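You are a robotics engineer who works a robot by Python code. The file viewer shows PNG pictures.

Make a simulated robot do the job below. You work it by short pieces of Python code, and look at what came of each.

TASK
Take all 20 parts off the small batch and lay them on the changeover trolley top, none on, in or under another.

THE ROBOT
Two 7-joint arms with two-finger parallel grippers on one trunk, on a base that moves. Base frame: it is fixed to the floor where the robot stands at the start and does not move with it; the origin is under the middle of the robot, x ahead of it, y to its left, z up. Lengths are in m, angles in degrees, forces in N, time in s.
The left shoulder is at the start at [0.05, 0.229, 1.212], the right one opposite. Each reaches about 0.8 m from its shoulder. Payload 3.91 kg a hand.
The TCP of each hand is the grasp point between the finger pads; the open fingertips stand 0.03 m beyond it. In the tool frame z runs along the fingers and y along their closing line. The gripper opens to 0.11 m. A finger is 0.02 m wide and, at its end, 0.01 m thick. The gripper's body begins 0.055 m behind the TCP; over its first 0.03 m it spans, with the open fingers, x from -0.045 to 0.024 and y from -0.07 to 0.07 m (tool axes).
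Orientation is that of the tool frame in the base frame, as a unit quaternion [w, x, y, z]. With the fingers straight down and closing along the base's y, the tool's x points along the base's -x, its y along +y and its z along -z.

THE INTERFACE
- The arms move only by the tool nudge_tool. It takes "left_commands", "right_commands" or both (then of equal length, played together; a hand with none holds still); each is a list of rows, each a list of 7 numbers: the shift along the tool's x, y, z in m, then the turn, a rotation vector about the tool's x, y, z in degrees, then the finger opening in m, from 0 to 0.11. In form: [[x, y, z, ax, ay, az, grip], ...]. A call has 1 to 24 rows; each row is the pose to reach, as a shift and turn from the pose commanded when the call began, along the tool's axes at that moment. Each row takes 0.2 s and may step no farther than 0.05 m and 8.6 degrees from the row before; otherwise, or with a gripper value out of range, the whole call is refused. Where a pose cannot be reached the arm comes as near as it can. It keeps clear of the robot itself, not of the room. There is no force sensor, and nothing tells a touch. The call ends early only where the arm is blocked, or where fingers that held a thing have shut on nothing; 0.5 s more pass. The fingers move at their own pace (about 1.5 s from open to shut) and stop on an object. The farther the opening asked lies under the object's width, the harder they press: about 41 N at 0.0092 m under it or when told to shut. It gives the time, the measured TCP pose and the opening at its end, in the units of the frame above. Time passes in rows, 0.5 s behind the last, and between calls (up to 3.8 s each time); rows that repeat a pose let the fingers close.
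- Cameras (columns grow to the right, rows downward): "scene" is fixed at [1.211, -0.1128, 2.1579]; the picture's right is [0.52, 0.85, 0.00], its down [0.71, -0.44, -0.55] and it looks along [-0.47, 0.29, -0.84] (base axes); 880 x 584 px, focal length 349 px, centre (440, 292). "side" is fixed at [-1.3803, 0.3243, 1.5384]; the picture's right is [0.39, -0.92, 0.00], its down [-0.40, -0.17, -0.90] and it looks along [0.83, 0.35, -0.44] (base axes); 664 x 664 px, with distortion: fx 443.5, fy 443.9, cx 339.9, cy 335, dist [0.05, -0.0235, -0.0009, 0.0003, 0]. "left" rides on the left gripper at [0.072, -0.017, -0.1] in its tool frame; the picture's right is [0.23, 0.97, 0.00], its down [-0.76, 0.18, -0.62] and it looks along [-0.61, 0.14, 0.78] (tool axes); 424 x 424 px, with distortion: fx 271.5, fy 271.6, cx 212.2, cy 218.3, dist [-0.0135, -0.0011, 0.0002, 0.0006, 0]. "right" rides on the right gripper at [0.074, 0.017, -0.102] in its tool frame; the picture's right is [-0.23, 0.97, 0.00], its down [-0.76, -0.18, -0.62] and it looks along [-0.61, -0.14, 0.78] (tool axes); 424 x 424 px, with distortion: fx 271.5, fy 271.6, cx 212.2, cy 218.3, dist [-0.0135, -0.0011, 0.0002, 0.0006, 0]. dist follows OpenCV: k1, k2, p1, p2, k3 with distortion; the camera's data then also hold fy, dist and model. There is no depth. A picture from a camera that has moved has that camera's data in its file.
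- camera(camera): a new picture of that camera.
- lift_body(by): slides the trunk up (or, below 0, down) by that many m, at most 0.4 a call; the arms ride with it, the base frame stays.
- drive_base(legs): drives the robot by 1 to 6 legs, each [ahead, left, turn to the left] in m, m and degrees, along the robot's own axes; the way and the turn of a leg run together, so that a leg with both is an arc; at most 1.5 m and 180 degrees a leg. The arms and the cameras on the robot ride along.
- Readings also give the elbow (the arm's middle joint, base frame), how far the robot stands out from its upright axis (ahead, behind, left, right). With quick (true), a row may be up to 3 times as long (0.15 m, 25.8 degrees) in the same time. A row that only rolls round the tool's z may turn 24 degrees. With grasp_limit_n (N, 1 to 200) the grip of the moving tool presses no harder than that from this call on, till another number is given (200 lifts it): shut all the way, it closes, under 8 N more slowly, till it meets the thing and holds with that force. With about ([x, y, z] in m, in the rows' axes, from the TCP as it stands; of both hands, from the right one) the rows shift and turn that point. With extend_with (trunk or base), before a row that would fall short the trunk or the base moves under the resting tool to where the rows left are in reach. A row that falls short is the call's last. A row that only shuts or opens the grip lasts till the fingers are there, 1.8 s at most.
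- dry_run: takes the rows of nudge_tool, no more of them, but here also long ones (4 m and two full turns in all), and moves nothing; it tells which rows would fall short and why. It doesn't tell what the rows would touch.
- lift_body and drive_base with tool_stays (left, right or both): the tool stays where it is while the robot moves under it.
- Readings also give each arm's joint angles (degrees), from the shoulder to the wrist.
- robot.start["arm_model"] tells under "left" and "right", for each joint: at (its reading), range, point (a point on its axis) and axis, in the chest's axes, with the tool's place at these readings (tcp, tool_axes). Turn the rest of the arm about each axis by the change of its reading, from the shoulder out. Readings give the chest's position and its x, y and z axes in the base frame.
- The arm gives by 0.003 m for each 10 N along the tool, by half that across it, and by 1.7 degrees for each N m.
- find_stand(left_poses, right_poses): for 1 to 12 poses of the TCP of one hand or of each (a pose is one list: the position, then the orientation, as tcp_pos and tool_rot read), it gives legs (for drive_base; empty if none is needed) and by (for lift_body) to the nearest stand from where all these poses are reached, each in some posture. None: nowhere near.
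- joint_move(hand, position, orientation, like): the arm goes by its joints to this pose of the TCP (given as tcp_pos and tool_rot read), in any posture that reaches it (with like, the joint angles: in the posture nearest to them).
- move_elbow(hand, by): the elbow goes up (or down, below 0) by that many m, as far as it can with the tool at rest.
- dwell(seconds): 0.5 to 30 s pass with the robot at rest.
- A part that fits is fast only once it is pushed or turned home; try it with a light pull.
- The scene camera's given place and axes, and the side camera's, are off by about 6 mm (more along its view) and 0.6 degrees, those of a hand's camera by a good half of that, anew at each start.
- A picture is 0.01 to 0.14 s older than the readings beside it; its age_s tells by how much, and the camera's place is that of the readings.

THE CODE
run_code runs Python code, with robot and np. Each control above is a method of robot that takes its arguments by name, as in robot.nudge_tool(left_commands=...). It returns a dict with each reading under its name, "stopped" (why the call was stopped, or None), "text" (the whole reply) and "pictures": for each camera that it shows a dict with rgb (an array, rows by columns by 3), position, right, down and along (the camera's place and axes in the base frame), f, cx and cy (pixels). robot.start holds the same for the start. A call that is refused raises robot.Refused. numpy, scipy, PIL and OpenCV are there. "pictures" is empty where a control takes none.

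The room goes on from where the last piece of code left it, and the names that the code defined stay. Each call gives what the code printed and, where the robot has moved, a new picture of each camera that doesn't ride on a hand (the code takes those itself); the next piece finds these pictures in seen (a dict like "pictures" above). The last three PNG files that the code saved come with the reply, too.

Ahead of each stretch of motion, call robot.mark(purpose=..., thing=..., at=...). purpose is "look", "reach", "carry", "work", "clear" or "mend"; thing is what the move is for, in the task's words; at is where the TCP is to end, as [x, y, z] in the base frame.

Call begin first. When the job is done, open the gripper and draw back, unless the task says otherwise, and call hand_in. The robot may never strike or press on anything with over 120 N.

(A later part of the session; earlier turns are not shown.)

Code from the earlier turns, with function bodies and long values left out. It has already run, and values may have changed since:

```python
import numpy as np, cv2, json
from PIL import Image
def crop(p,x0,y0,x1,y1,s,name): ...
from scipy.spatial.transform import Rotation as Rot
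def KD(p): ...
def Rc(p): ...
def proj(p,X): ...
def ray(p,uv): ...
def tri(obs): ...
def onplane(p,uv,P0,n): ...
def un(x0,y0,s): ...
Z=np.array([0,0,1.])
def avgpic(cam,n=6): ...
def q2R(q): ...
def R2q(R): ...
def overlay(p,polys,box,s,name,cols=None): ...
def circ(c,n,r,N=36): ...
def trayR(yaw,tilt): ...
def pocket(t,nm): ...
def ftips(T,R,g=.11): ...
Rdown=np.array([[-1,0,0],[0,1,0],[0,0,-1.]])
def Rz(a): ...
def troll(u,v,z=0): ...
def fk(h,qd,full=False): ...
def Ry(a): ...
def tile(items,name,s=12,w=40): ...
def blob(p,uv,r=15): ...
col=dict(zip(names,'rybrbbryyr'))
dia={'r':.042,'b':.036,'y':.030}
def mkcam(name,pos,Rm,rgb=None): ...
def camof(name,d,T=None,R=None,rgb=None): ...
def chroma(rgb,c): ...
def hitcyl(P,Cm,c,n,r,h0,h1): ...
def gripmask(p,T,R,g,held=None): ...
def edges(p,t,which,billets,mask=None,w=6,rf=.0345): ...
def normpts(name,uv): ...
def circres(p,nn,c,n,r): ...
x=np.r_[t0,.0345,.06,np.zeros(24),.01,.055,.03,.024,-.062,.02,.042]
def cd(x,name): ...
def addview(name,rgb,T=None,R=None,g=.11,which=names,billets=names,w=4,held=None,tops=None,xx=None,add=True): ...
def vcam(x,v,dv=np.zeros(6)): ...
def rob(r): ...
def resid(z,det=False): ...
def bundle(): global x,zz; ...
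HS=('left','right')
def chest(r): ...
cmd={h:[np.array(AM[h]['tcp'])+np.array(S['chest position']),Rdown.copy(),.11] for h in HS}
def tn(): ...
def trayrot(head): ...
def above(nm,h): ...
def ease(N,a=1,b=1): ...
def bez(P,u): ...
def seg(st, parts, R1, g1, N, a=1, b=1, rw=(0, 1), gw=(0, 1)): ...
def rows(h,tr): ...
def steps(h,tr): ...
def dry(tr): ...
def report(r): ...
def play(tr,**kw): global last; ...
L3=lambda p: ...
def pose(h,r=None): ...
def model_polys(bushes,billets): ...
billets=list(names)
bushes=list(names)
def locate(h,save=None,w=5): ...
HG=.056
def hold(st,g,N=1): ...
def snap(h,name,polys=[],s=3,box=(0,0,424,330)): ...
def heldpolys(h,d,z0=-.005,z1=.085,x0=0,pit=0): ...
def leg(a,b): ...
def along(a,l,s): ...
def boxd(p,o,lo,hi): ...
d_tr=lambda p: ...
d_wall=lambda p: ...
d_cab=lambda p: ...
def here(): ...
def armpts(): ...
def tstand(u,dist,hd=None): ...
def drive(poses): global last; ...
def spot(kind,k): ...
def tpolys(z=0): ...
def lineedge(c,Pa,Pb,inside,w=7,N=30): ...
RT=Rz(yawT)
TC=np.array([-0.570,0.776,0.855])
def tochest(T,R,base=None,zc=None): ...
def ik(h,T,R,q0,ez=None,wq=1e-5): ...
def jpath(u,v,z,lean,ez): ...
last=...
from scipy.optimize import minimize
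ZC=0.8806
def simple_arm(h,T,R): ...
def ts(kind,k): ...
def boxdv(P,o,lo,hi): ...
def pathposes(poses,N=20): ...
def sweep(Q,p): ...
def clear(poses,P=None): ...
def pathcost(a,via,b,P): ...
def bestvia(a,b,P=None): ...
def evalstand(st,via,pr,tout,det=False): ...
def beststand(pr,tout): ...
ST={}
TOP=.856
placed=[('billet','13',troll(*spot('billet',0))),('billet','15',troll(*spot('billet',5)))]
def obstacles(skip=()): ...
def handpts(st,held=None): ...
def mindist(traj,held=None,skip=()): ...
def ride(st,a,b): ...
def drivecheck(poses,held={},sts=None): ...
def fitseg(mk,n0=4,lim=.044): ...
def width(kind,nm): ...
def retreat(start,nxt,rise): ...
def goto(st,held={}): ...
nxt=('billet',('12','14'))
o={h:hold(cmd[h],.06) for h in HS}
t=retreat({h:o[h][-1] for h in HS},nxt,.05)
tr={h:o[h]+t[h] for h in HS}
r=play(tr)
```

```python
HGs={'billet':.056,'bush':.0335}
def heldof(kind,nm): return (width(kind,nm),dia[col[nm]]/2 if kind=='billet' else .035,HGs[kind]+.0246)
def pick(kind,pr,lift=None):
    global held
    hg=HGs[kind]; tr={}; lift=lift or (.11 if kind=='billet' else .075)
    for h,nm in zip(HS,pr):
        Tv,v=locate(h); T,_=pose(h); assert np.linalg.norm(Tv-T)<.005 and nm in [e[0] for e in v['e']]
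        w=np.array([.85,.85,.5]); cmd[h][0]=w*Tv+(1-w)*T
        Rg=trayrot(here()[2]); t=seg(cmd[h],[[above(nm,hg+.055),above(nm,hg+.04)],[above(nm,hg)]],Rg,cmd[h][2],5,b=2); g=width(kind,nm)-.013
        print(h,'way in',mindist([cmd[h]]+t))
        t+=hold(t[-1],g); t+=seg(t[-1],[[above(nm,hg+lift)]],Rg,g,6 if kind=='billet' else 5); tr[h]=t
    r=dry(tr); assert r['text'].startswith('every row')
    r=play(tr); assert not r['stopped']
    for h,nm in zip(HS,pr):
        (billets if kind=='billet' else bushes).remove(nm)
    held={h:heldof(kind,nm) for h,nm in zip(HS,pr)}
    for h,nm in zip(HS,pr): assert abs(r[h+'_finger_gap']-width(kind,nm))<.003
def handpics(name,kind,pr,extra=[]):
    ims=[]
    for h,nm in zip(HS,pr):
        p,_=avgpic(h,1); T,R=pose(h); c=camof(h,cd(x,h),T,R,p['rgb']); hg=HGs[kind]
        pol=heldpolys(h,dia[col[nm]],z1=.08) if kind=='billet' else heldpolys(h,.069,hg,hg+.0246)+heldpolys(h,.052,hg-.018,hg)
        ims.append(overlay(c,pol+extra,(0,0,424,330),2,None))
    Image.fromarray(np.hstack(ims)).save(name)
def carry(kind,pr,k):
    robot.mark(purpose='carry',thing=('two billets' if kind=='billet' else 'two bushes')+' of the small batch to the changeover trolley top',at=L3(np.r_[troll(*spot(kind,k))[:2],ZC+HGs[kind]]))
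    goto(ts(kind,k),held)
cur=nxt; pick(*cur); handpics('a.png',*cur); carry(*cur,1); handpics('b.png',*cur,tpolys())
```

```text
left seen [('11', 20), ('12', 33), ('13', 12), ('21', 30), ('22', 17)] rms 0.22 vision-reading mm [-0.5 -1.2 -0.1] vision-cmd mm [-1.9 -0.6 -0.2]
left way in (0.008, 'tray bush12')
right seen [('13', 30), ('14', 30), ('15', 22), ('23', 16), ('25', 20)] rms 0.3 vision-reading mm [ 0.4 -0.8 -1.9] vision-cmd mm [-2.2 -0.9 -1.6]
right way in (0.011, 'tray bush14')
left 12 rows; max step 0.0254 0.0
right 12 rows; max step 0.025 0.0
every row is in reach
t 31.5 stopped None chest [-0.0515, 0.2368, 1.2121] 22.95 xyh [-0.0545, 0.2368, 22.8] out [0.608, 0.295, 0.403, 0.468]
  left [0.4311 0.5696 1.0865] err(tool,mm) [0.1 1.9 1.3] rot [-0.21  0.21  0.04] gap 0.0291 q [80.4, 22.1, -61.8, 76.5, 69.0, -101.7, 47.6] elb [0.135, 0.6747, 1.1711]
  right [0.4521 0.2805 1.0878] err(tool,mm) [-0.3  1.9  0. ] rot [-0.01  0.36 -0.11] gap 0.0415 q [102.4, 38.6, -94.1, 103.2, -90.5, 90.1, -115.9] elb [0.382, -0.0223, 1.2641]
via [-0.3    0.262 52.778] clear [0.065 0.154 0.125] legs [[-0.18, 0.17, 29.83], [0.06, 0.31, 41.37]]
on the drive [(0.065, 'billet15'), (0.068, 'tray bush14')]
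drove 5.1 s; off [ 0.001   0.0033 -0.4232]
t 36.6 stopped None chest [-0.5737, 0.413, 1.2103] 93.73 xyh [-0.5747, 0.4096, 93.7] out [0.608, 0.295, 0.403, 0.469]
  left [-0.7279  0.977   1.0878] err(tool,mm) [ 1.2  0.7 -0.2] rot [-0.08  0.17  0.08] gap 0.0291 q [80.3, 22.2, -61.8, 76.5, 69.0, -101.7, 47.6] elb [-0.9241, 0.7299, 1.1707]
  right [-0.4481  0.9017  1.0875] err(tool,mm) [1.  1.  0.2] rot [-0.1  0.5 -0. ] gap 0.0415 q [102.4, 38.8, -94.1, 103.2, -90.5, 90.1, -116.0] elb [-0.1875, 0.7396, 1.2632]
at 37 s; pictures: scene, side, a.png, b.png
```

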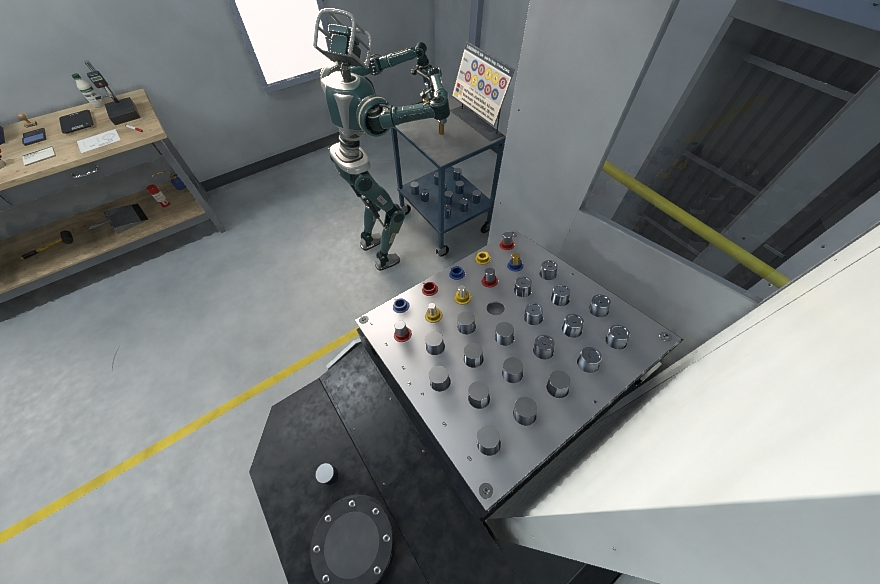

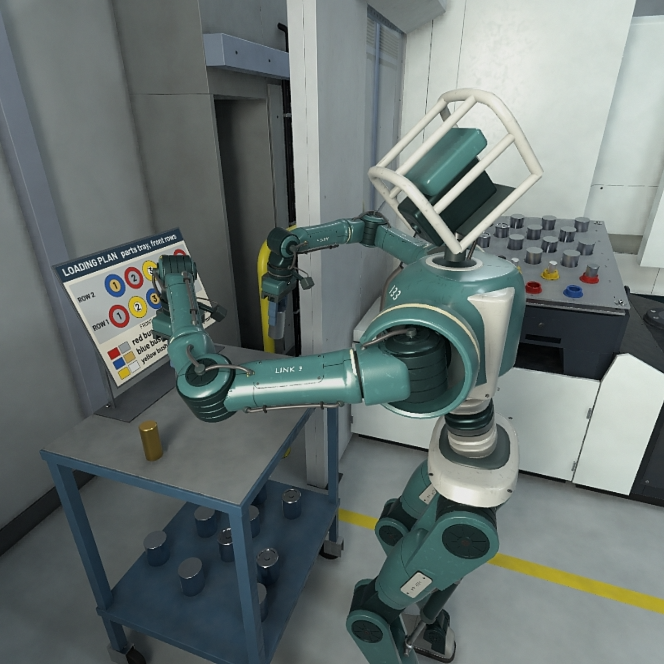

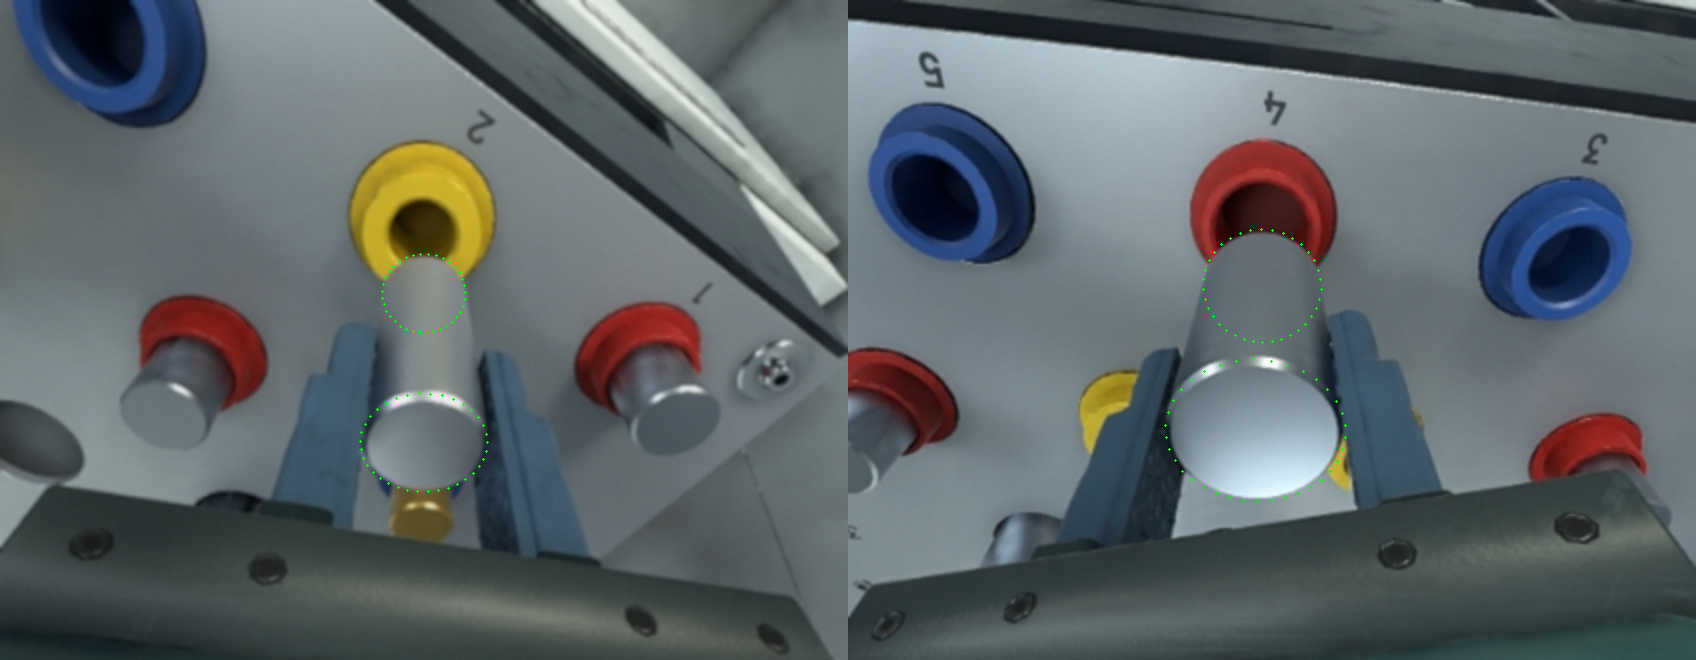

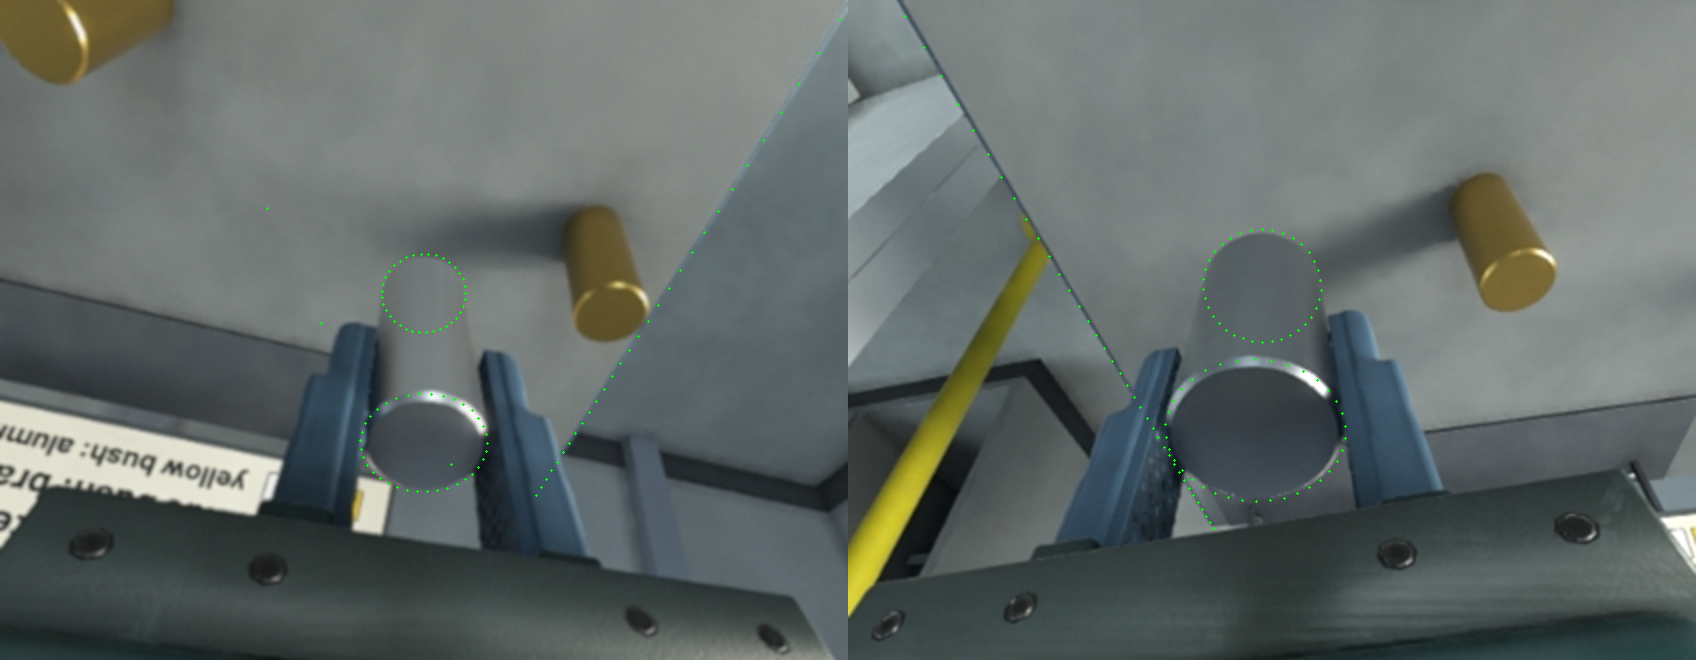

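```python
def setdown(kind,pr,k):
    P={h:np.r_[troll(*spot(kind,k+5*i))[:2],ZC+HGs[kind]-.0018] for i,h in enumerate(HS)}; Rp=Rz(here()[2])@Rdown
    for h in HS: cmd[h][0][:2]=.5*(cmd[h][0][:2]+pose(h)[0][:2])
    for hv in (.03,.05,.07,.09):
        t=fitseg(lambda h,N:seg(cmd[h],[[P[h]+[0,0,hv+.75*(cmd[h][0][2]-P[h][2]-hv)],P[h]+[0,0,hv]],[P[h]]],Rp,cmd[h][2],N,b=2,rw=(0,.7)),8)
        d=[mindist([cmd[h]]+t[h],held[h]) for h in HS]
        if min(v[0] for v in d)>=.018: break
    print('way down',hv,d); assert min(v[0] for v in d)>=.015
    r=dry(t); assert r['text'].startswith('every row')
    r=play(t); assert not r['stopped']
    for h,nm in zip(HS,pr): placed.append((kind,nm,P[h]))
    dz=[pose(h)[0][2]-P[h][2] for h in HS]; print('stopped above aim by mm',np.round(np.array(dz)*1e3,1)); return dz
def letgo(kind,pr,nxt):
    o={h:hold(cmd[h],width(kind,nm)+(.024 if kind=='billet' else .022)) for h,nm in zip(HS,pr)}; t=retreat({h:o[h][-1] for h in HS},nxt,.05 if kind=='billet' else .06); tr={h:o[h]+t[h] for h in HS}
    if kind=='bush':
        for h in HS:
            for s in tr[h]: s[2]=.074
    d=[mindist(tr[h]) for h in HS]; print('way up',d); assert min(v[0] for v in d)>=.002
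    r=dry(tr); assert r['text'].startswith('every row')
    robot.mark(purpose='clear',thing=('two billets' if kind=='billet' else 'two bushes')+' on the changeover trolley top',at=L3(tr['left'][-1][0]))
    r=play(tr); assert not r['stopped']
def back(nxt):
    kind,pr=nxt
    robot.mark(purpose='reach',thing=('billets' if kind=='billet' else 'bushes')+' of the small batch, '+' and '.join('row %s place %s'%tuple(nm) for nm in pr),at=L3(above(pr[0],HGs[kind])))
    goto(ST[pr])
    for h,f in zip(HS,'lr'): locate(h,'/tmp/'+f+'.jpg')
    Image.fromarray(np.hstack([np.array(Image.open('/tmp/'+f+'.jpg')) for f in 'lr'])).save('b.png')
dz=setdown(*cur,1); handpics('a.png',*cur)
if min(dz)>-.0005 and max(dz)<.005:
    nxt=('billet',('11','23')); letgo(*cur,nxt); back(nxt)
```

```text
way down 0.03 [(0.033, 'billet13'), (0.032, 'billet15')]
left 9 rows; max step 0.0296 2.9
right 9 rows; max step 0.0429 2.9
every row is in reach
t 38.7 stopped None chest [-0.5736, 0.4107, 1.2106] 93.74 xyh [-0.5749, 0.4097, 93.7] out [0.665, 0.295, 0.413, 0.31]
  left [-0.7676  0.9584  0.9364] err(tool,mm) [ 0.8  1.9 -1.6] rot [-0.08  0.08  0.  ] gap 0.0291 q [67.1, 24.2, -66.2, 70.9, 65.7, -95.7, 41.0] elb [-0.9317, 0.7111, 1.1065]
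  right [-0.5116  1.0332  0.9372] err(tool,mm) [ 2.7  1.1 -2.4] rot [0.07 0.25 0.24] gap 0.0415 q [83.6, 6.7, -95.9, 39.1, -88.8, 81.2, -147.2] elb [-0.3534, 0.7863, 1.1787]
stopped above aim by mm [1.6 2.4]
way up [(0.012, 'billet12'), (0.012, 'billet14')]
left 9 rows; max step 0.0205 2.5
right 9 rows; max step 0.0418 2.5
every row is in reach
t 42.0 stopped None chest [-0.5747, 0.4115, 1.2109] 93.74 xyh [-0.5749, 0.4097, 93.7] out [0.608, 0.295, 0.429, 0.497]
  left [-0.759   0.9744  1.0574] err(tool,mm) [ 0.2 -0.   0.1] rot [-0.16  0.18 -0.08] gap 0.0663 q [75.7, 27.1, -60.3, 78.7, 68.9, -98.9, 44.4] elb [-0.9498, 0.7128, 1.1491]
  right [-0.3823  0.9367  1.0815] err(tool,mm) [ 0.2 -0.3  0.5] rot [-0.25  0.42 -0.09] gap 0.0538 q [101.8, 44.5, -95.8, 96.7, -91.9, 89.8, -128.3] elb [-0.1591, 0.7176, 1.2595]
via [-0.237  0.222 52.768] clear [0.063 0.075 0.125] legs [[-0.09, -0.39, -40.98], [0.23, -0.14, -19.97]]
on the drive [(0.045, 'tray billet11'), (0.045, 'tray billet23')]
drove 5.7 s; off [-0.004  -0.0006 -0.1027]
t 47.7 stopped None chest [0.0204, 0.2763, 1.212] 32.7 xyh [0.018, 0.276, 32.9] out [0.608, 0.295, 0.428, 0.497]
  left [0.423  0.7102 1.0565] err(tool,mm) [0.9 0.5 0.8] rot [-0.24  0.13  0.03] gap 0.0663 q [75.7, 27.0, -60.4, 78.7, 68.9, -98.9, 44.5] elb [0.1022, 0.7529, 1.1492]
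  right [0.572  0.3627 1.0813] err(tool,mm) [0.9 0.7 0.5] rot [-0.1   0.41 -0.11] gap 0.0538 q [101.9, 44.5, -95.8, 96.9, -92.0, 89.9, -128.1] elb [0.4907, 0.0632, 1.2568]
left seen [('11', 31), ('12', 15), ('21', 17)] rms 0.22 vision-reading mm [-0.4 -1.   0.2] vision-cmd mm [-1.3 -1.  -0.8]
right seen [('13', 13), ('22', 26), ('23', 31), ('24', 28)] rms 0.33 vision-reading mm [-0.  -1.1 -0.6] vision-cmd mm [-1.1 -0.9 -1.2]
at 48 s; pictures: scene, side, a.png, b.png
```

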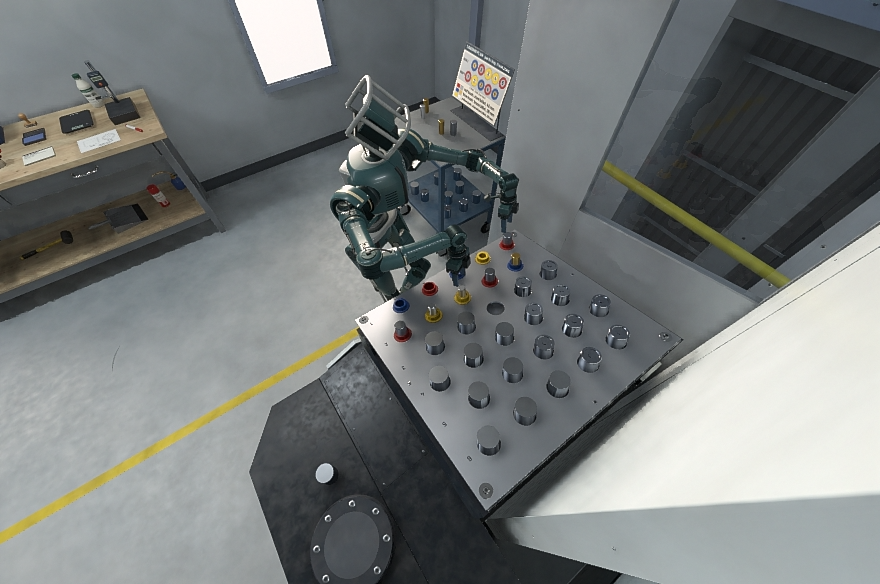

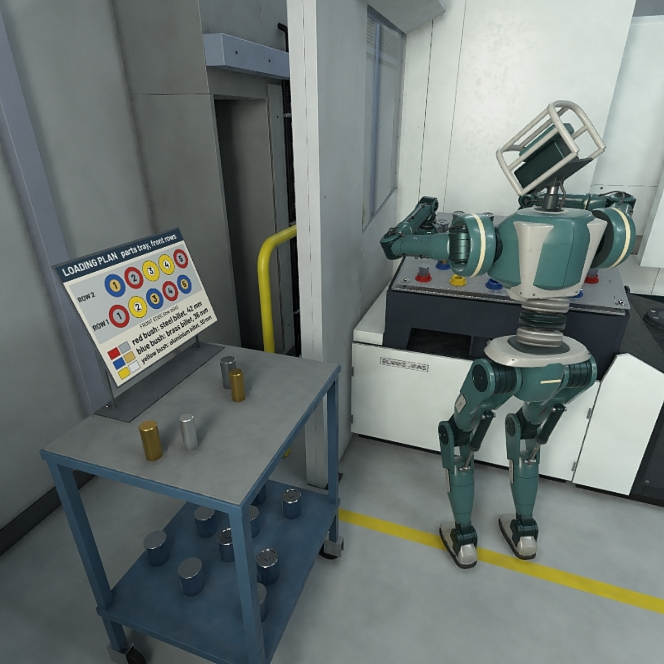

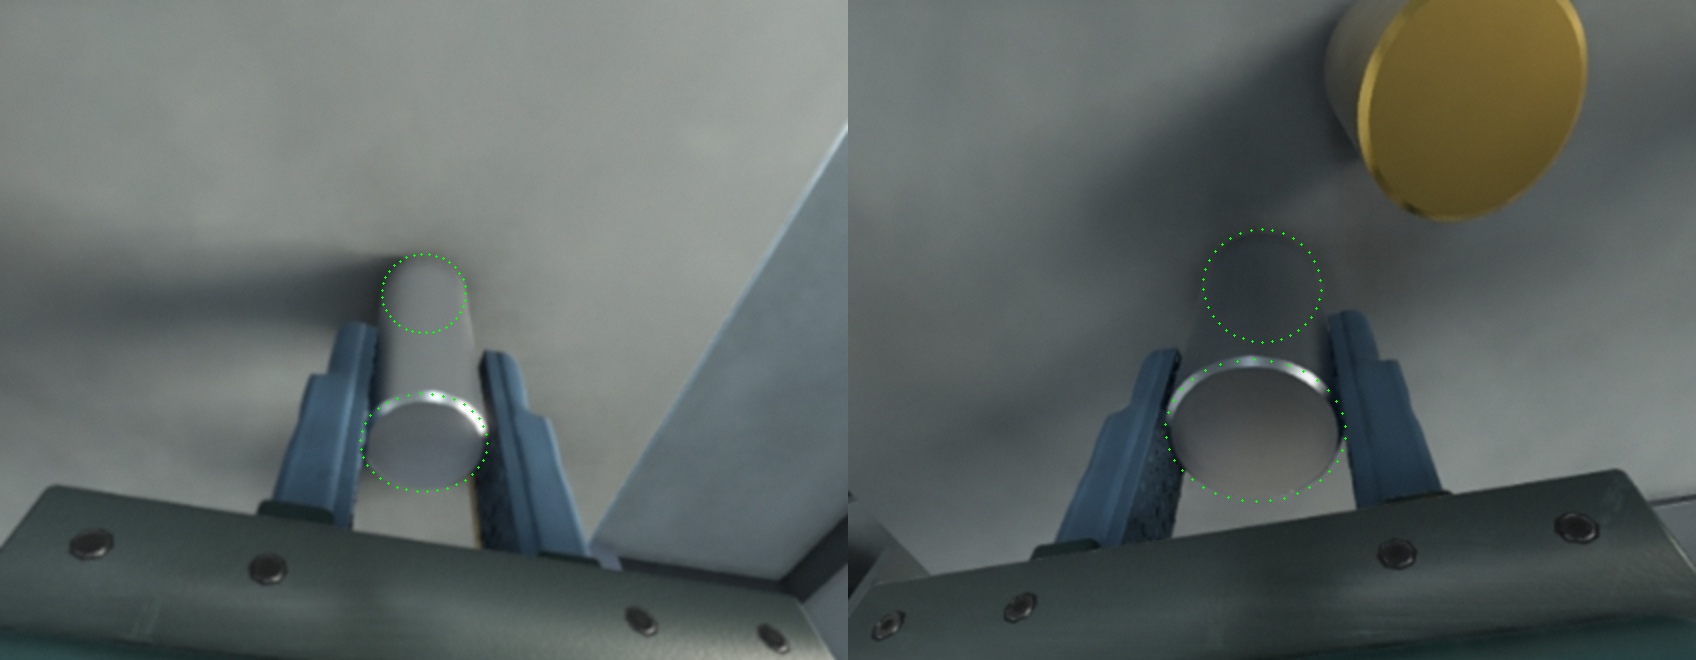

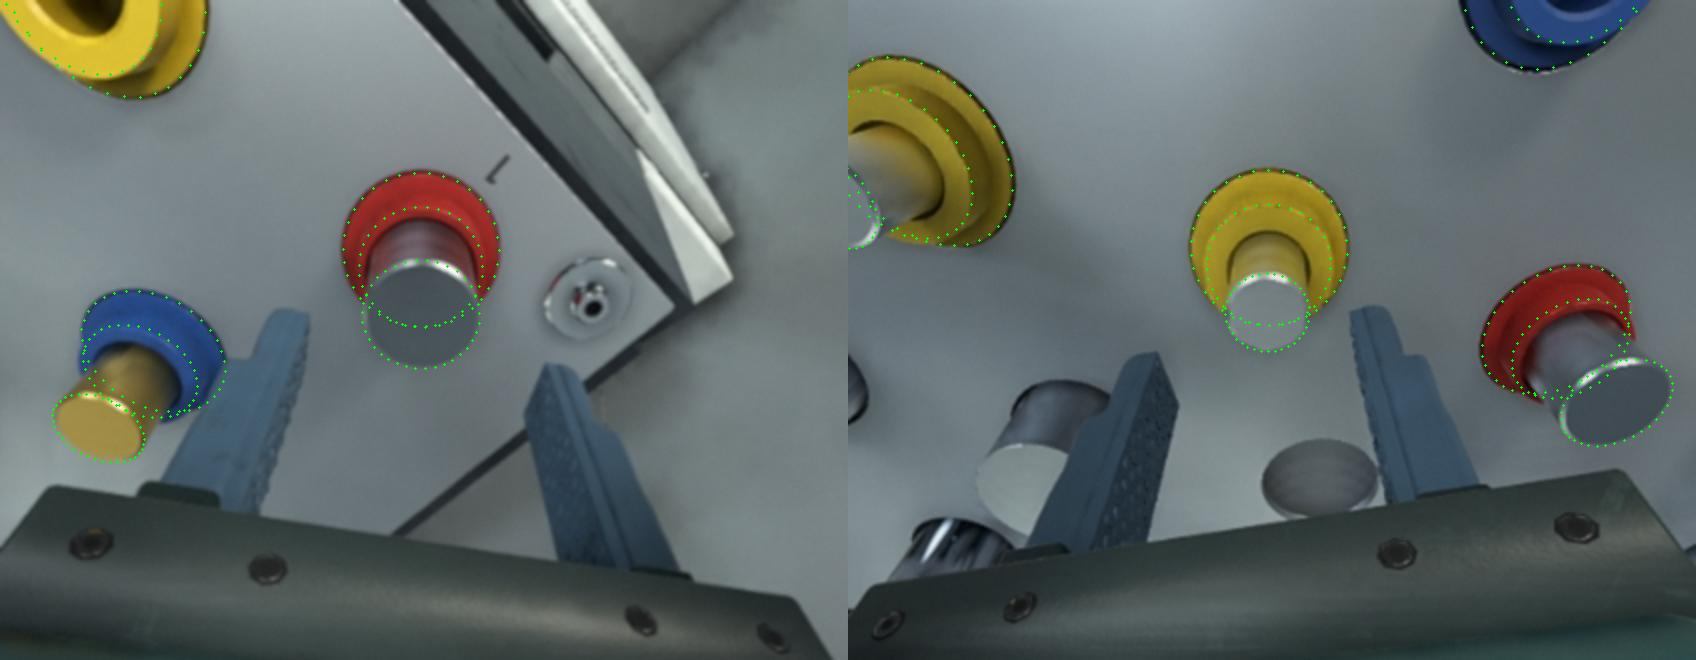

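```python
cur=nxt; pick(*cur); handpics('a.png',*cur); carry(*cur,2)
for h,nm in zip(HS,cur[1]): assert abs(last[h+'_finger_gap']-width(cur[0],nm))<.003
dz=setdown(*cur,2); handpics('b.png',*cur)
```

```text
left seen [('11', 31), ('12', 15), ('21', 16)] rms 0.22 vision-reading mm [-0.4 -1.   0.2] vision-cmd mm [-1.3 -1.1 -0.8]
left way in (0.011, 'tray bush11')
right seen [('13', 12), ('22', 26), ('23', 31), ('24', 28)] rms 0.32 vision-reading mm [-0.  -1.1 -0.6] vision-cmd mm [-1.1 -0.9 -1.3]
right way in (0.008, 'tray bush23')
left 12 rows; max step 0.0252 0.0
right 12 rows; max step 0.0252 0.0
every row is in reach
t 52.0 stopped None chest [0.0211, 0.2762, 1.2104] 32.69 xyh [0.0185, 0.276, 32.9] out [0.609, 0.295, 0.427, 0.49]
  left [0.4218 0.7137 1.0888] err(tool,mm) [-1.3  0.6 -0.8] rot [-0.29  0.36  0.02] gap 0.0416 q [79.0, 26.6, -59.2, 77.7, 70.6, -102.3, 44.2] elb [0.1067, 0.7556, 1.165]
  right [0.5694 0.3665 1.1125] err(tool,mm) [ 0.6  2.  -0.4] rot [ 0.03  0.45 -0.12] gap 0.0292 q [103.9, 43.3, -93.0, 95.3, -90.0, 93.9, -128.7] elb [0.4889, 0.0695, 1.2679]
via [-0.238  0.219 53.236] clear [0.065 0.078 0.125] legs [[-0.23, 0.14, 20.55], [0.1, 0.35, 40.91]]
on the drive [(0.064, 'billet15'), (0.069, 'tray bush23')]
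drove 5.5 s; off [-0.0028  0.0026 -0.4689]
t 57.5 stopped None chest [-0.5464, 0.4146, 1.209] 93.68 xyh [-0.5448, 0.4143, 93.8] out [0.609, 0.295, 0.427, 0.491]
  left [-0.7347  0.9773  1.0884] err(tool,mm) [-1.3  0.7 -0.3] rot [-0.14  0.36  0.02] gap 0.0416 q [79.0, 26.6, -59.2, 77.7, 70.6, -102.2, 44.2] elb [-0.9183, 0.723, 1.1637]
  right [-0.3584  0.9399  1.1123] err(tool,mm) [-1.2  0.9  0.2] rot [ 0.01  0.52 -0.  ] gap 0.0292 q [103.9, 43.4, -93.0, 95.3, -90.0, 93.9, -128.7] elb [-0.1398, 0.7249, 1.2683]
way down 0.03 [(0.035, 'billet12'), (0.03, 'billet14')]
left 9 rows; max step 0.03 2.9
right 9 rows; max step 0.0404 2.9
every row is in reach
t 59.5 stopped None chest [-0.5453, 0.4143, 1.2095] 93.68 xyh [-0.545, 0.4143, 93.8] out [0.662, 0.295, 0.34, 0.394]
  left [-0.7193  1.019   0.9372] err(tool,mm) [ 1.8  1.3 -2.4] rot [-0.17  0.16  0.03] gap 0.0416 q [72.8, 10.4, -66.0, 44.3, 63.4, -91.8, 29.9] elb [-0.8349, 0.7448, 1.1278]
  right [-0.454   0.9809  0.9374] err(tool,mm) [ 1.  -0.5 -2.6] rot [-0.01  0.32 -0.05] gap 0.0292 q [84.2, 22.3, -96.3, 68.3, -91.5, 80.5, -133.6] elb [-0.2407, 0.7757, 1.1794]
stopped above aim by mm [2.4 2.6]
at 60 s; pictures: scene, side, a.png, b.png
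```

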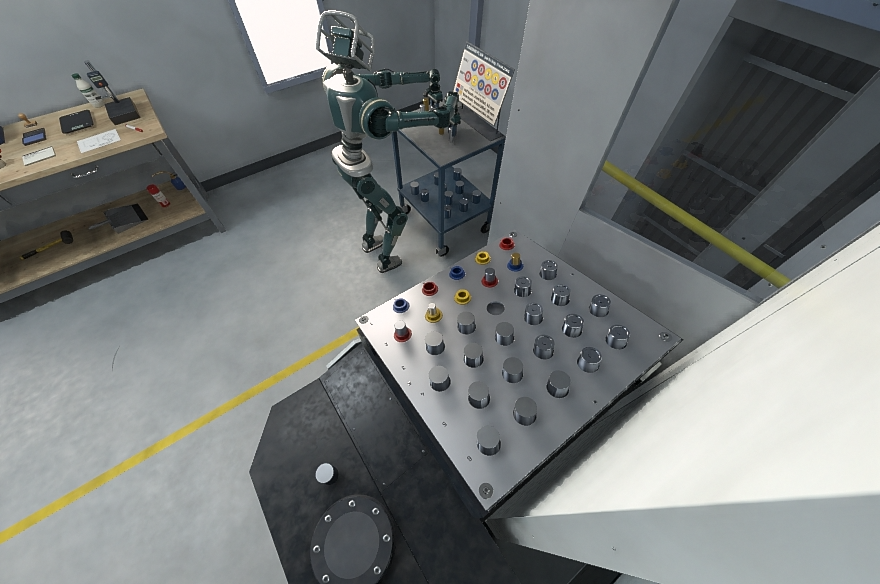

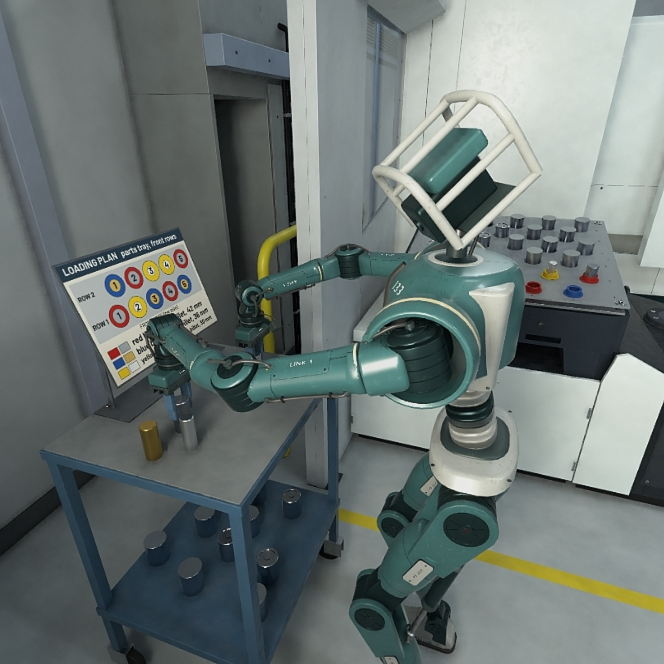

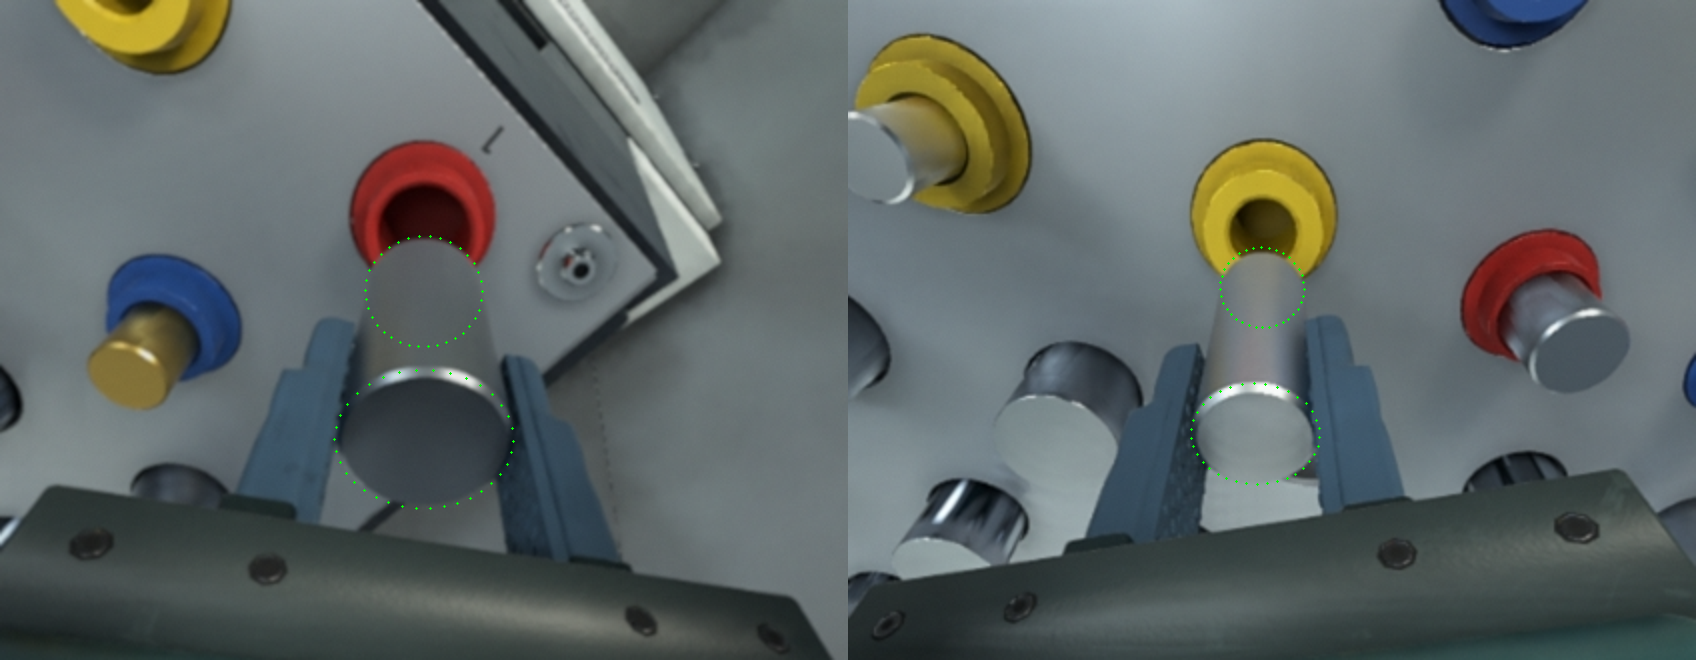

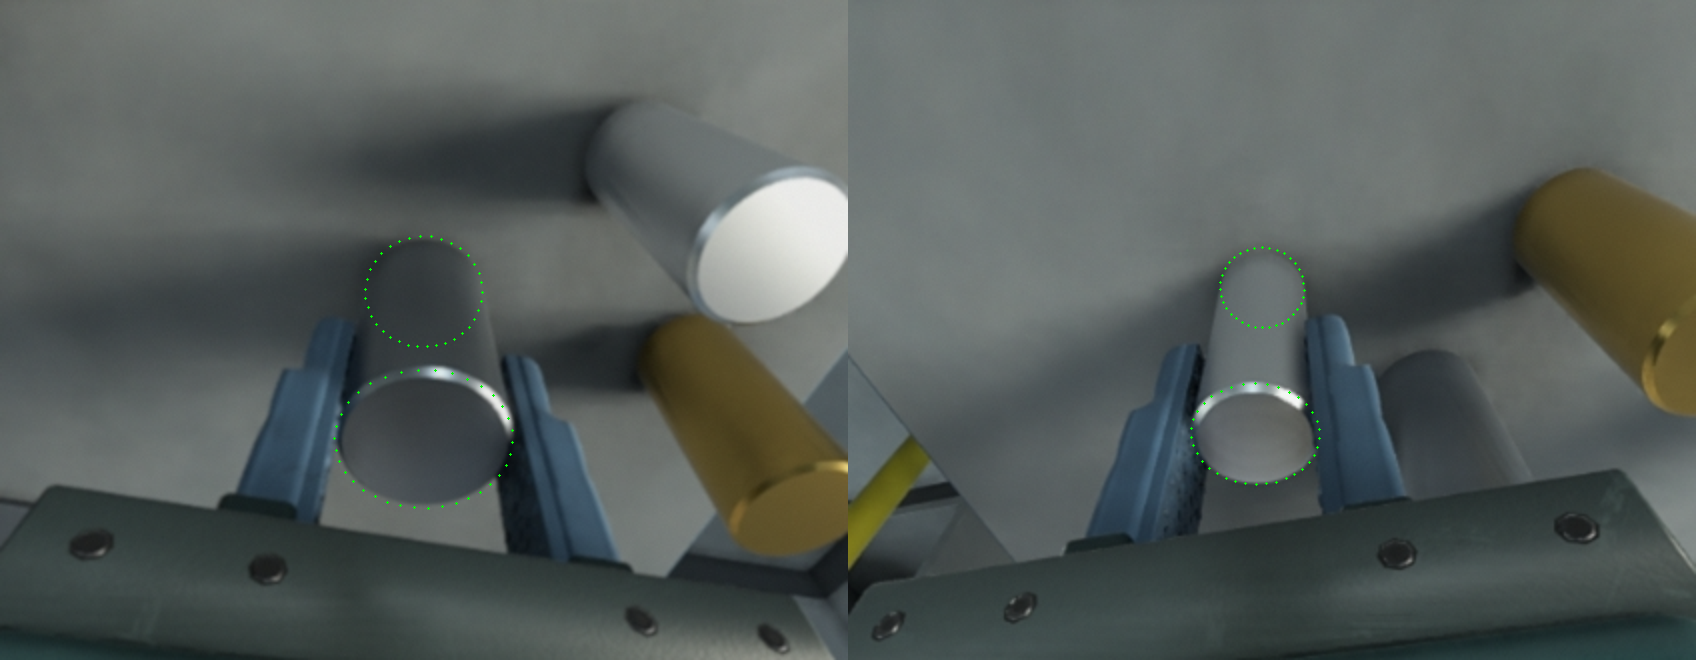

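```python
ZC=.881
nxt=('billet',('21','24')); letgo(*cur,nxt); back(nxt)
```

```text
way up [(0.012, 'billet11'), (0.012, 'billet23')]
left 8 rows; max step 0.03 2.9
right 8 rows; max step 0.0433 2.9
every row is in reach
t 62.7 stopped None chest [-0.5451, 0.4146, 1.2093] 93.68 xyh [-0.545, 0.4144, 93.8] out [0.647, 0.295, 0.409, 0.515]
  left [-0.7555  1.0163  1.0821] err(tool,mm) [-1.5 -0.7  0.2] rot [-0.32  0.27  0.04] gap 0.0594 q [81.3, 23.1, -61.1, 65.5, 66.7, -99.4, 36.1] elb [-0.9016, 0.7309, 1.1785]
  right [-0.3262  0.9442  1.0823] err(tool,mm) [-0.9 -0.8 -0.1] rot [0.01 0.28 0.01] gap 0.054 q [99.8, 49.5, -92.9, 97.0, -92.6, 88.5, -132.7] elb [-0.1137, 0.7085, 1.2458]
via [-0.306  0.195 48.169] clear [0.062 0.075 0.125] legs [[-0.13, -0.31, -45.51], [0.34, -0.08, -30.91]]
on the drive [(0.046, 'tray billet21'), (0.046, 'tray billet24')]
drove 5.4 s; off [-0.0051 -0.0033 -0.1759]
t 68.1 stopped None chest [0.0169, 0.3057, 1.2093] 17.08 xyh [0.0158, 0.3098, 17.2] out [0.647, 0.295, 0.409, 0.515]
  left [0.5528 0.65   1.0829] err(tool,mm) [-1.1 -0.4 -0.7] rot [-0.34  0.13  0.  ] gap 0.0594 q [81.3, 23.3, -61.1, 65.6, 66.7, -99.4, 36.0] elb [0.2411, 0.7259, 1.1759]
  right [0.5822 0.2164 1.0807] err(tool,mm) [-0.3  0.3  1.3] rot [ 0.08  0.43 -0.04] gap 0.054 q [99.8, 49.5, -92.9, 97.0, -92.6, 88.5, -132.7] elb [0.4006, -0.0488, 1.2469]
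left seen [('11', 16), ('21', 33), ('22', 21)] rms 0.31 vision-reading mm [-0.2 -0.7 -1. ] vision-cmd mm [ 0.7 -0.7 -0.1]
right seen [('23', 30), ('24', 32), ('25', 30)] rms 0.22 vision-reading mm [ 0.1 -0.4 -0. ] vision-cmd mm [ 0.5 -0.1 -1.3]
at 68 s; pictures: scene, side, b.png
```

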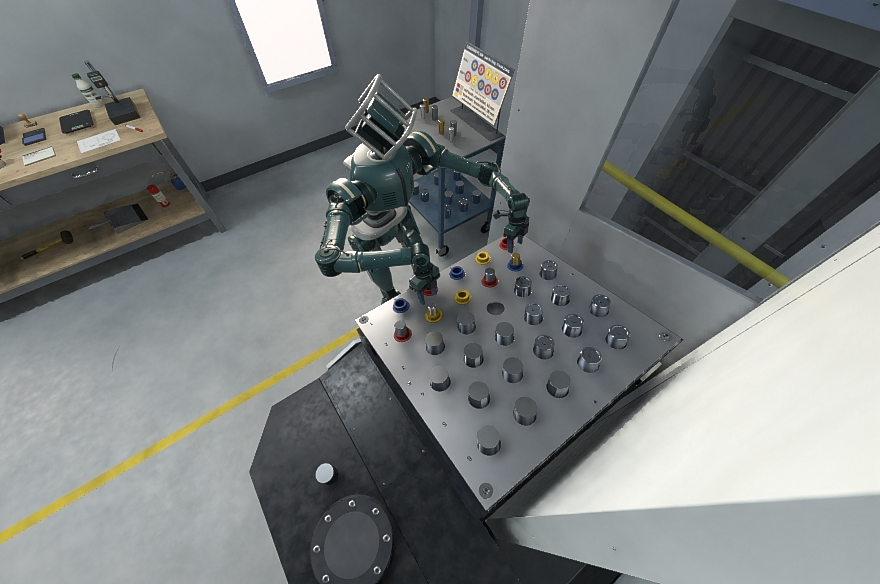

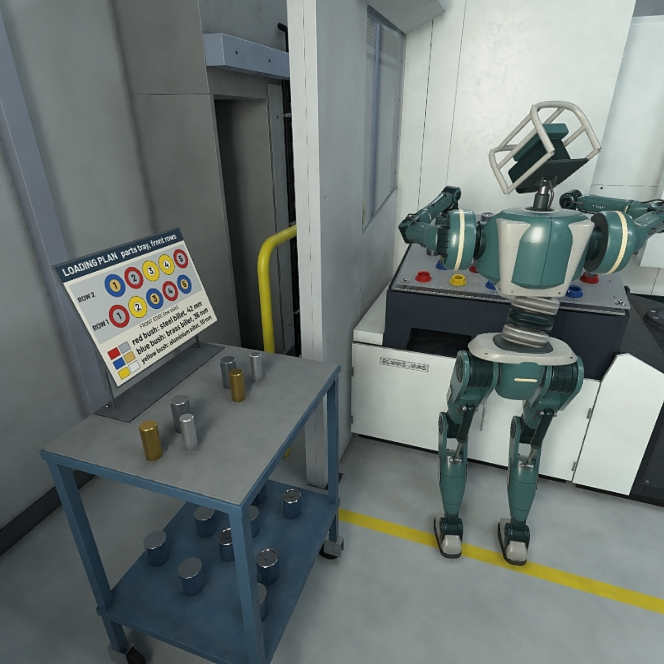

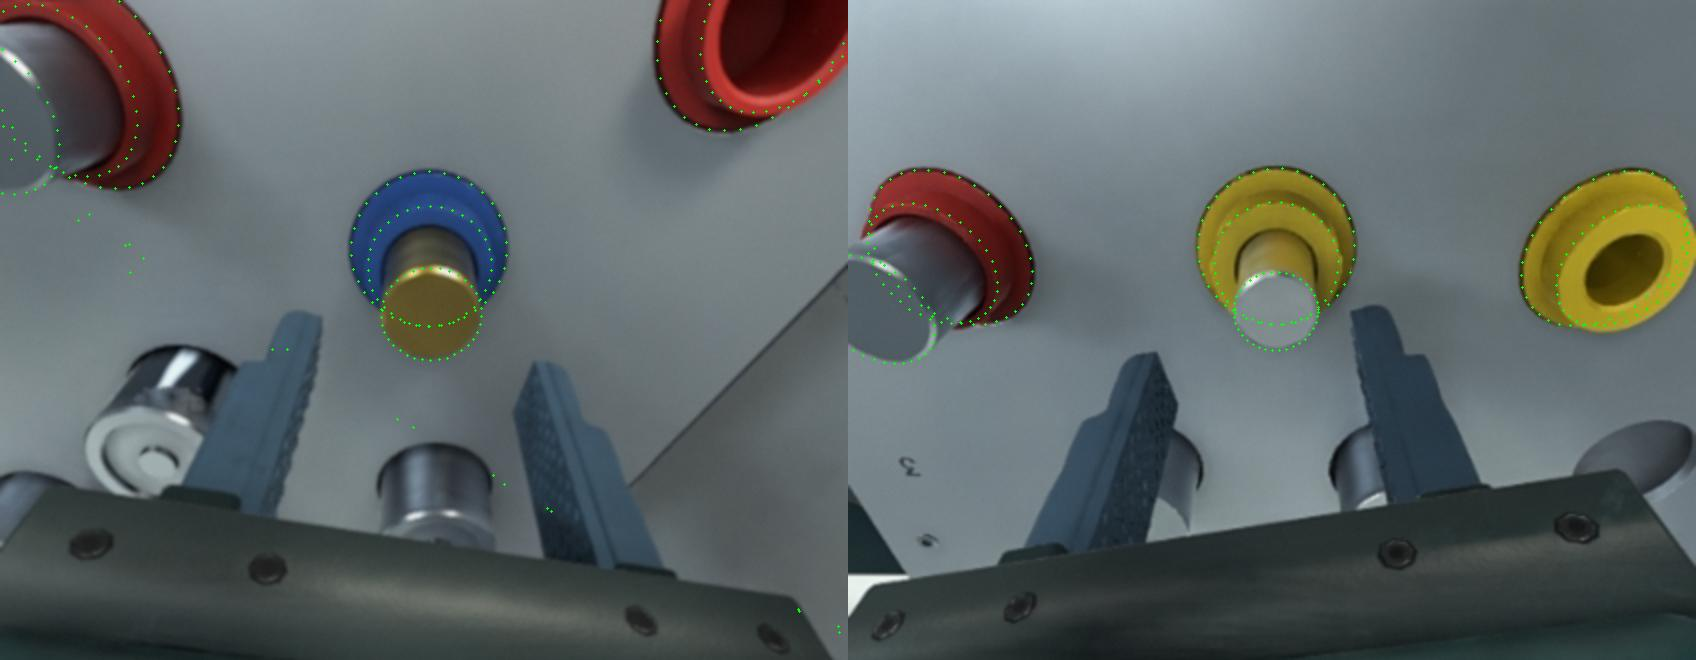

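```python
def ferry(cur,k):
    pick(*cur); handpics('a.png',*cur); carry(*cur,k)
    for h,nm in zip(HS,cur[1]): assert abs(last[h+'_finger_gap']-width(cur[0],nm))<.003
    dz=setdown(*cur,k); handpics('b.png',*cur)
cur=nxt; ferry(cur,3)
```

```text
left seen [('11', 16), ('21', 33), ('22', 20)] rms 0.3 vision-reading mm [-0.2 -0.7 -1.1] vision-cmd mm [ 0.8 -0.7 -0.1]
left way in (0.009, 'tray bush21')
right seen [('23', 30), ('24', 32), ('25', 30)] rms 0.22 vision-reading mm [ 0.1 -0.4 -0.1] vision-cmd mm [ 0.5 -0.  -1.3]
right way in (0.008, 'tray bush24')
left 12 rows; max step 0.0256 0.0
right 12 rows; max step 0.0252 0.0
every row is in reach
t 72.5 stopped None chest [0.0169, 0.3062, 1.2111] 17.07 xyh [0.0162, 0.3098, 17.2] out [0.646, 0.295, 0.41, 0.509]
  left [0.5498 0.658  1.1122] err(tool,mm) [-0.6  3.6  0.1] rot [-0.26  0.51 -0.11] gap 0.0352 q [84.1, 23.3, -59.8, 64.9, 67.7, -102.6, 35.2] elb [0.2444, 0.7286, 1.1904]
  right [0.5823 0.221  1.1126] err(tool,mm) [-0.9  0.2 -0.1] rot [ 0.1   0.43 -0.16] gap 0.0291 q [101.7, 48.2, -90.0, 95.5, -90.8, 92.7, -133.0] elb [0.4013, -0.0428, 1.2545]
via [-0.346  0.196 46.907] clear [0.065 0.08  0.125] legs [[-0.37, 0.1, 29.83], [0.15, 0.24, 47.24]]
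on the drive [(0.07, 'tray bush21'), (0.069, 'tray bush24')]
drove 5.1 s; off [-0.0009  0.0045 -0.3428]
t 77.6 stopped None chest [-0.5134, 0.4187, 1.2104] 93.81 xyh [-0.512, 0.4194, 93.7] out [0.646, 0.295, 0.41, 0.509]
  left [-0.7299  1.0174  1.1125] err(tool,mm) [ 0.3 -0.  -0.2] rot [-0.28  0.44  0.  ] gap 0.0352 q [84.2, 23.3, -59.8, 64.9, 67.7, -102.6, 35.2] elb [-0.8692, 0.7378, 1.1924]
  right [-0.2985  0.9497  1.113 ] err(tool,mm) [-1.1 -2.  -0.3] rot [ 0.03  0.29 -0.19] gap 0.0291 q [101.7, 48.3, -90.0, 95.5, -90.8, 92.7, -133.0] elb [-0.0831, 0.7152, 1.2528]
way down 0.03 [(0.029, 'billet11'), (0.036, 'billet23')]
left 10 rows; max step 0.0341 2.6
right 10 rows; max step 0.041 2.6
every row is in reach
t 79.8 stopped None chest [-0.5127, 0.4193, 1.2098] 93.82 xyh [-0.5121, 0.4195, 93.7] out [0.663, 0.295, 0.383, 0.349]
  left [-0.6635  0.9654  0.9355] err(tool,mm) [ 1.3  1.5 -0.3] rot [-0.17  0.32 -0.08] gap 0.0352 q [67.6, 18.3, -66.5, 68.5, 64.5, -96.7, 44.4] elb [-0.8457, 0.7296, 1.1003]
  right [-0.4065  1.0435  0.9381] err(tool,mm) [ 0.  -0.4 -2.9] rot [ 0.07  0.25 -0.08] gap 0.0291 q [83.1, 14.3, -93.7, 45.7, -91.0, 81.7, -148.4] elb [-0.2493, 0.7874, 1.1719]
stopped above aim by mm [0.3 2.9]
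at 80 s; pictures: scene, side, a.png, b.png
```

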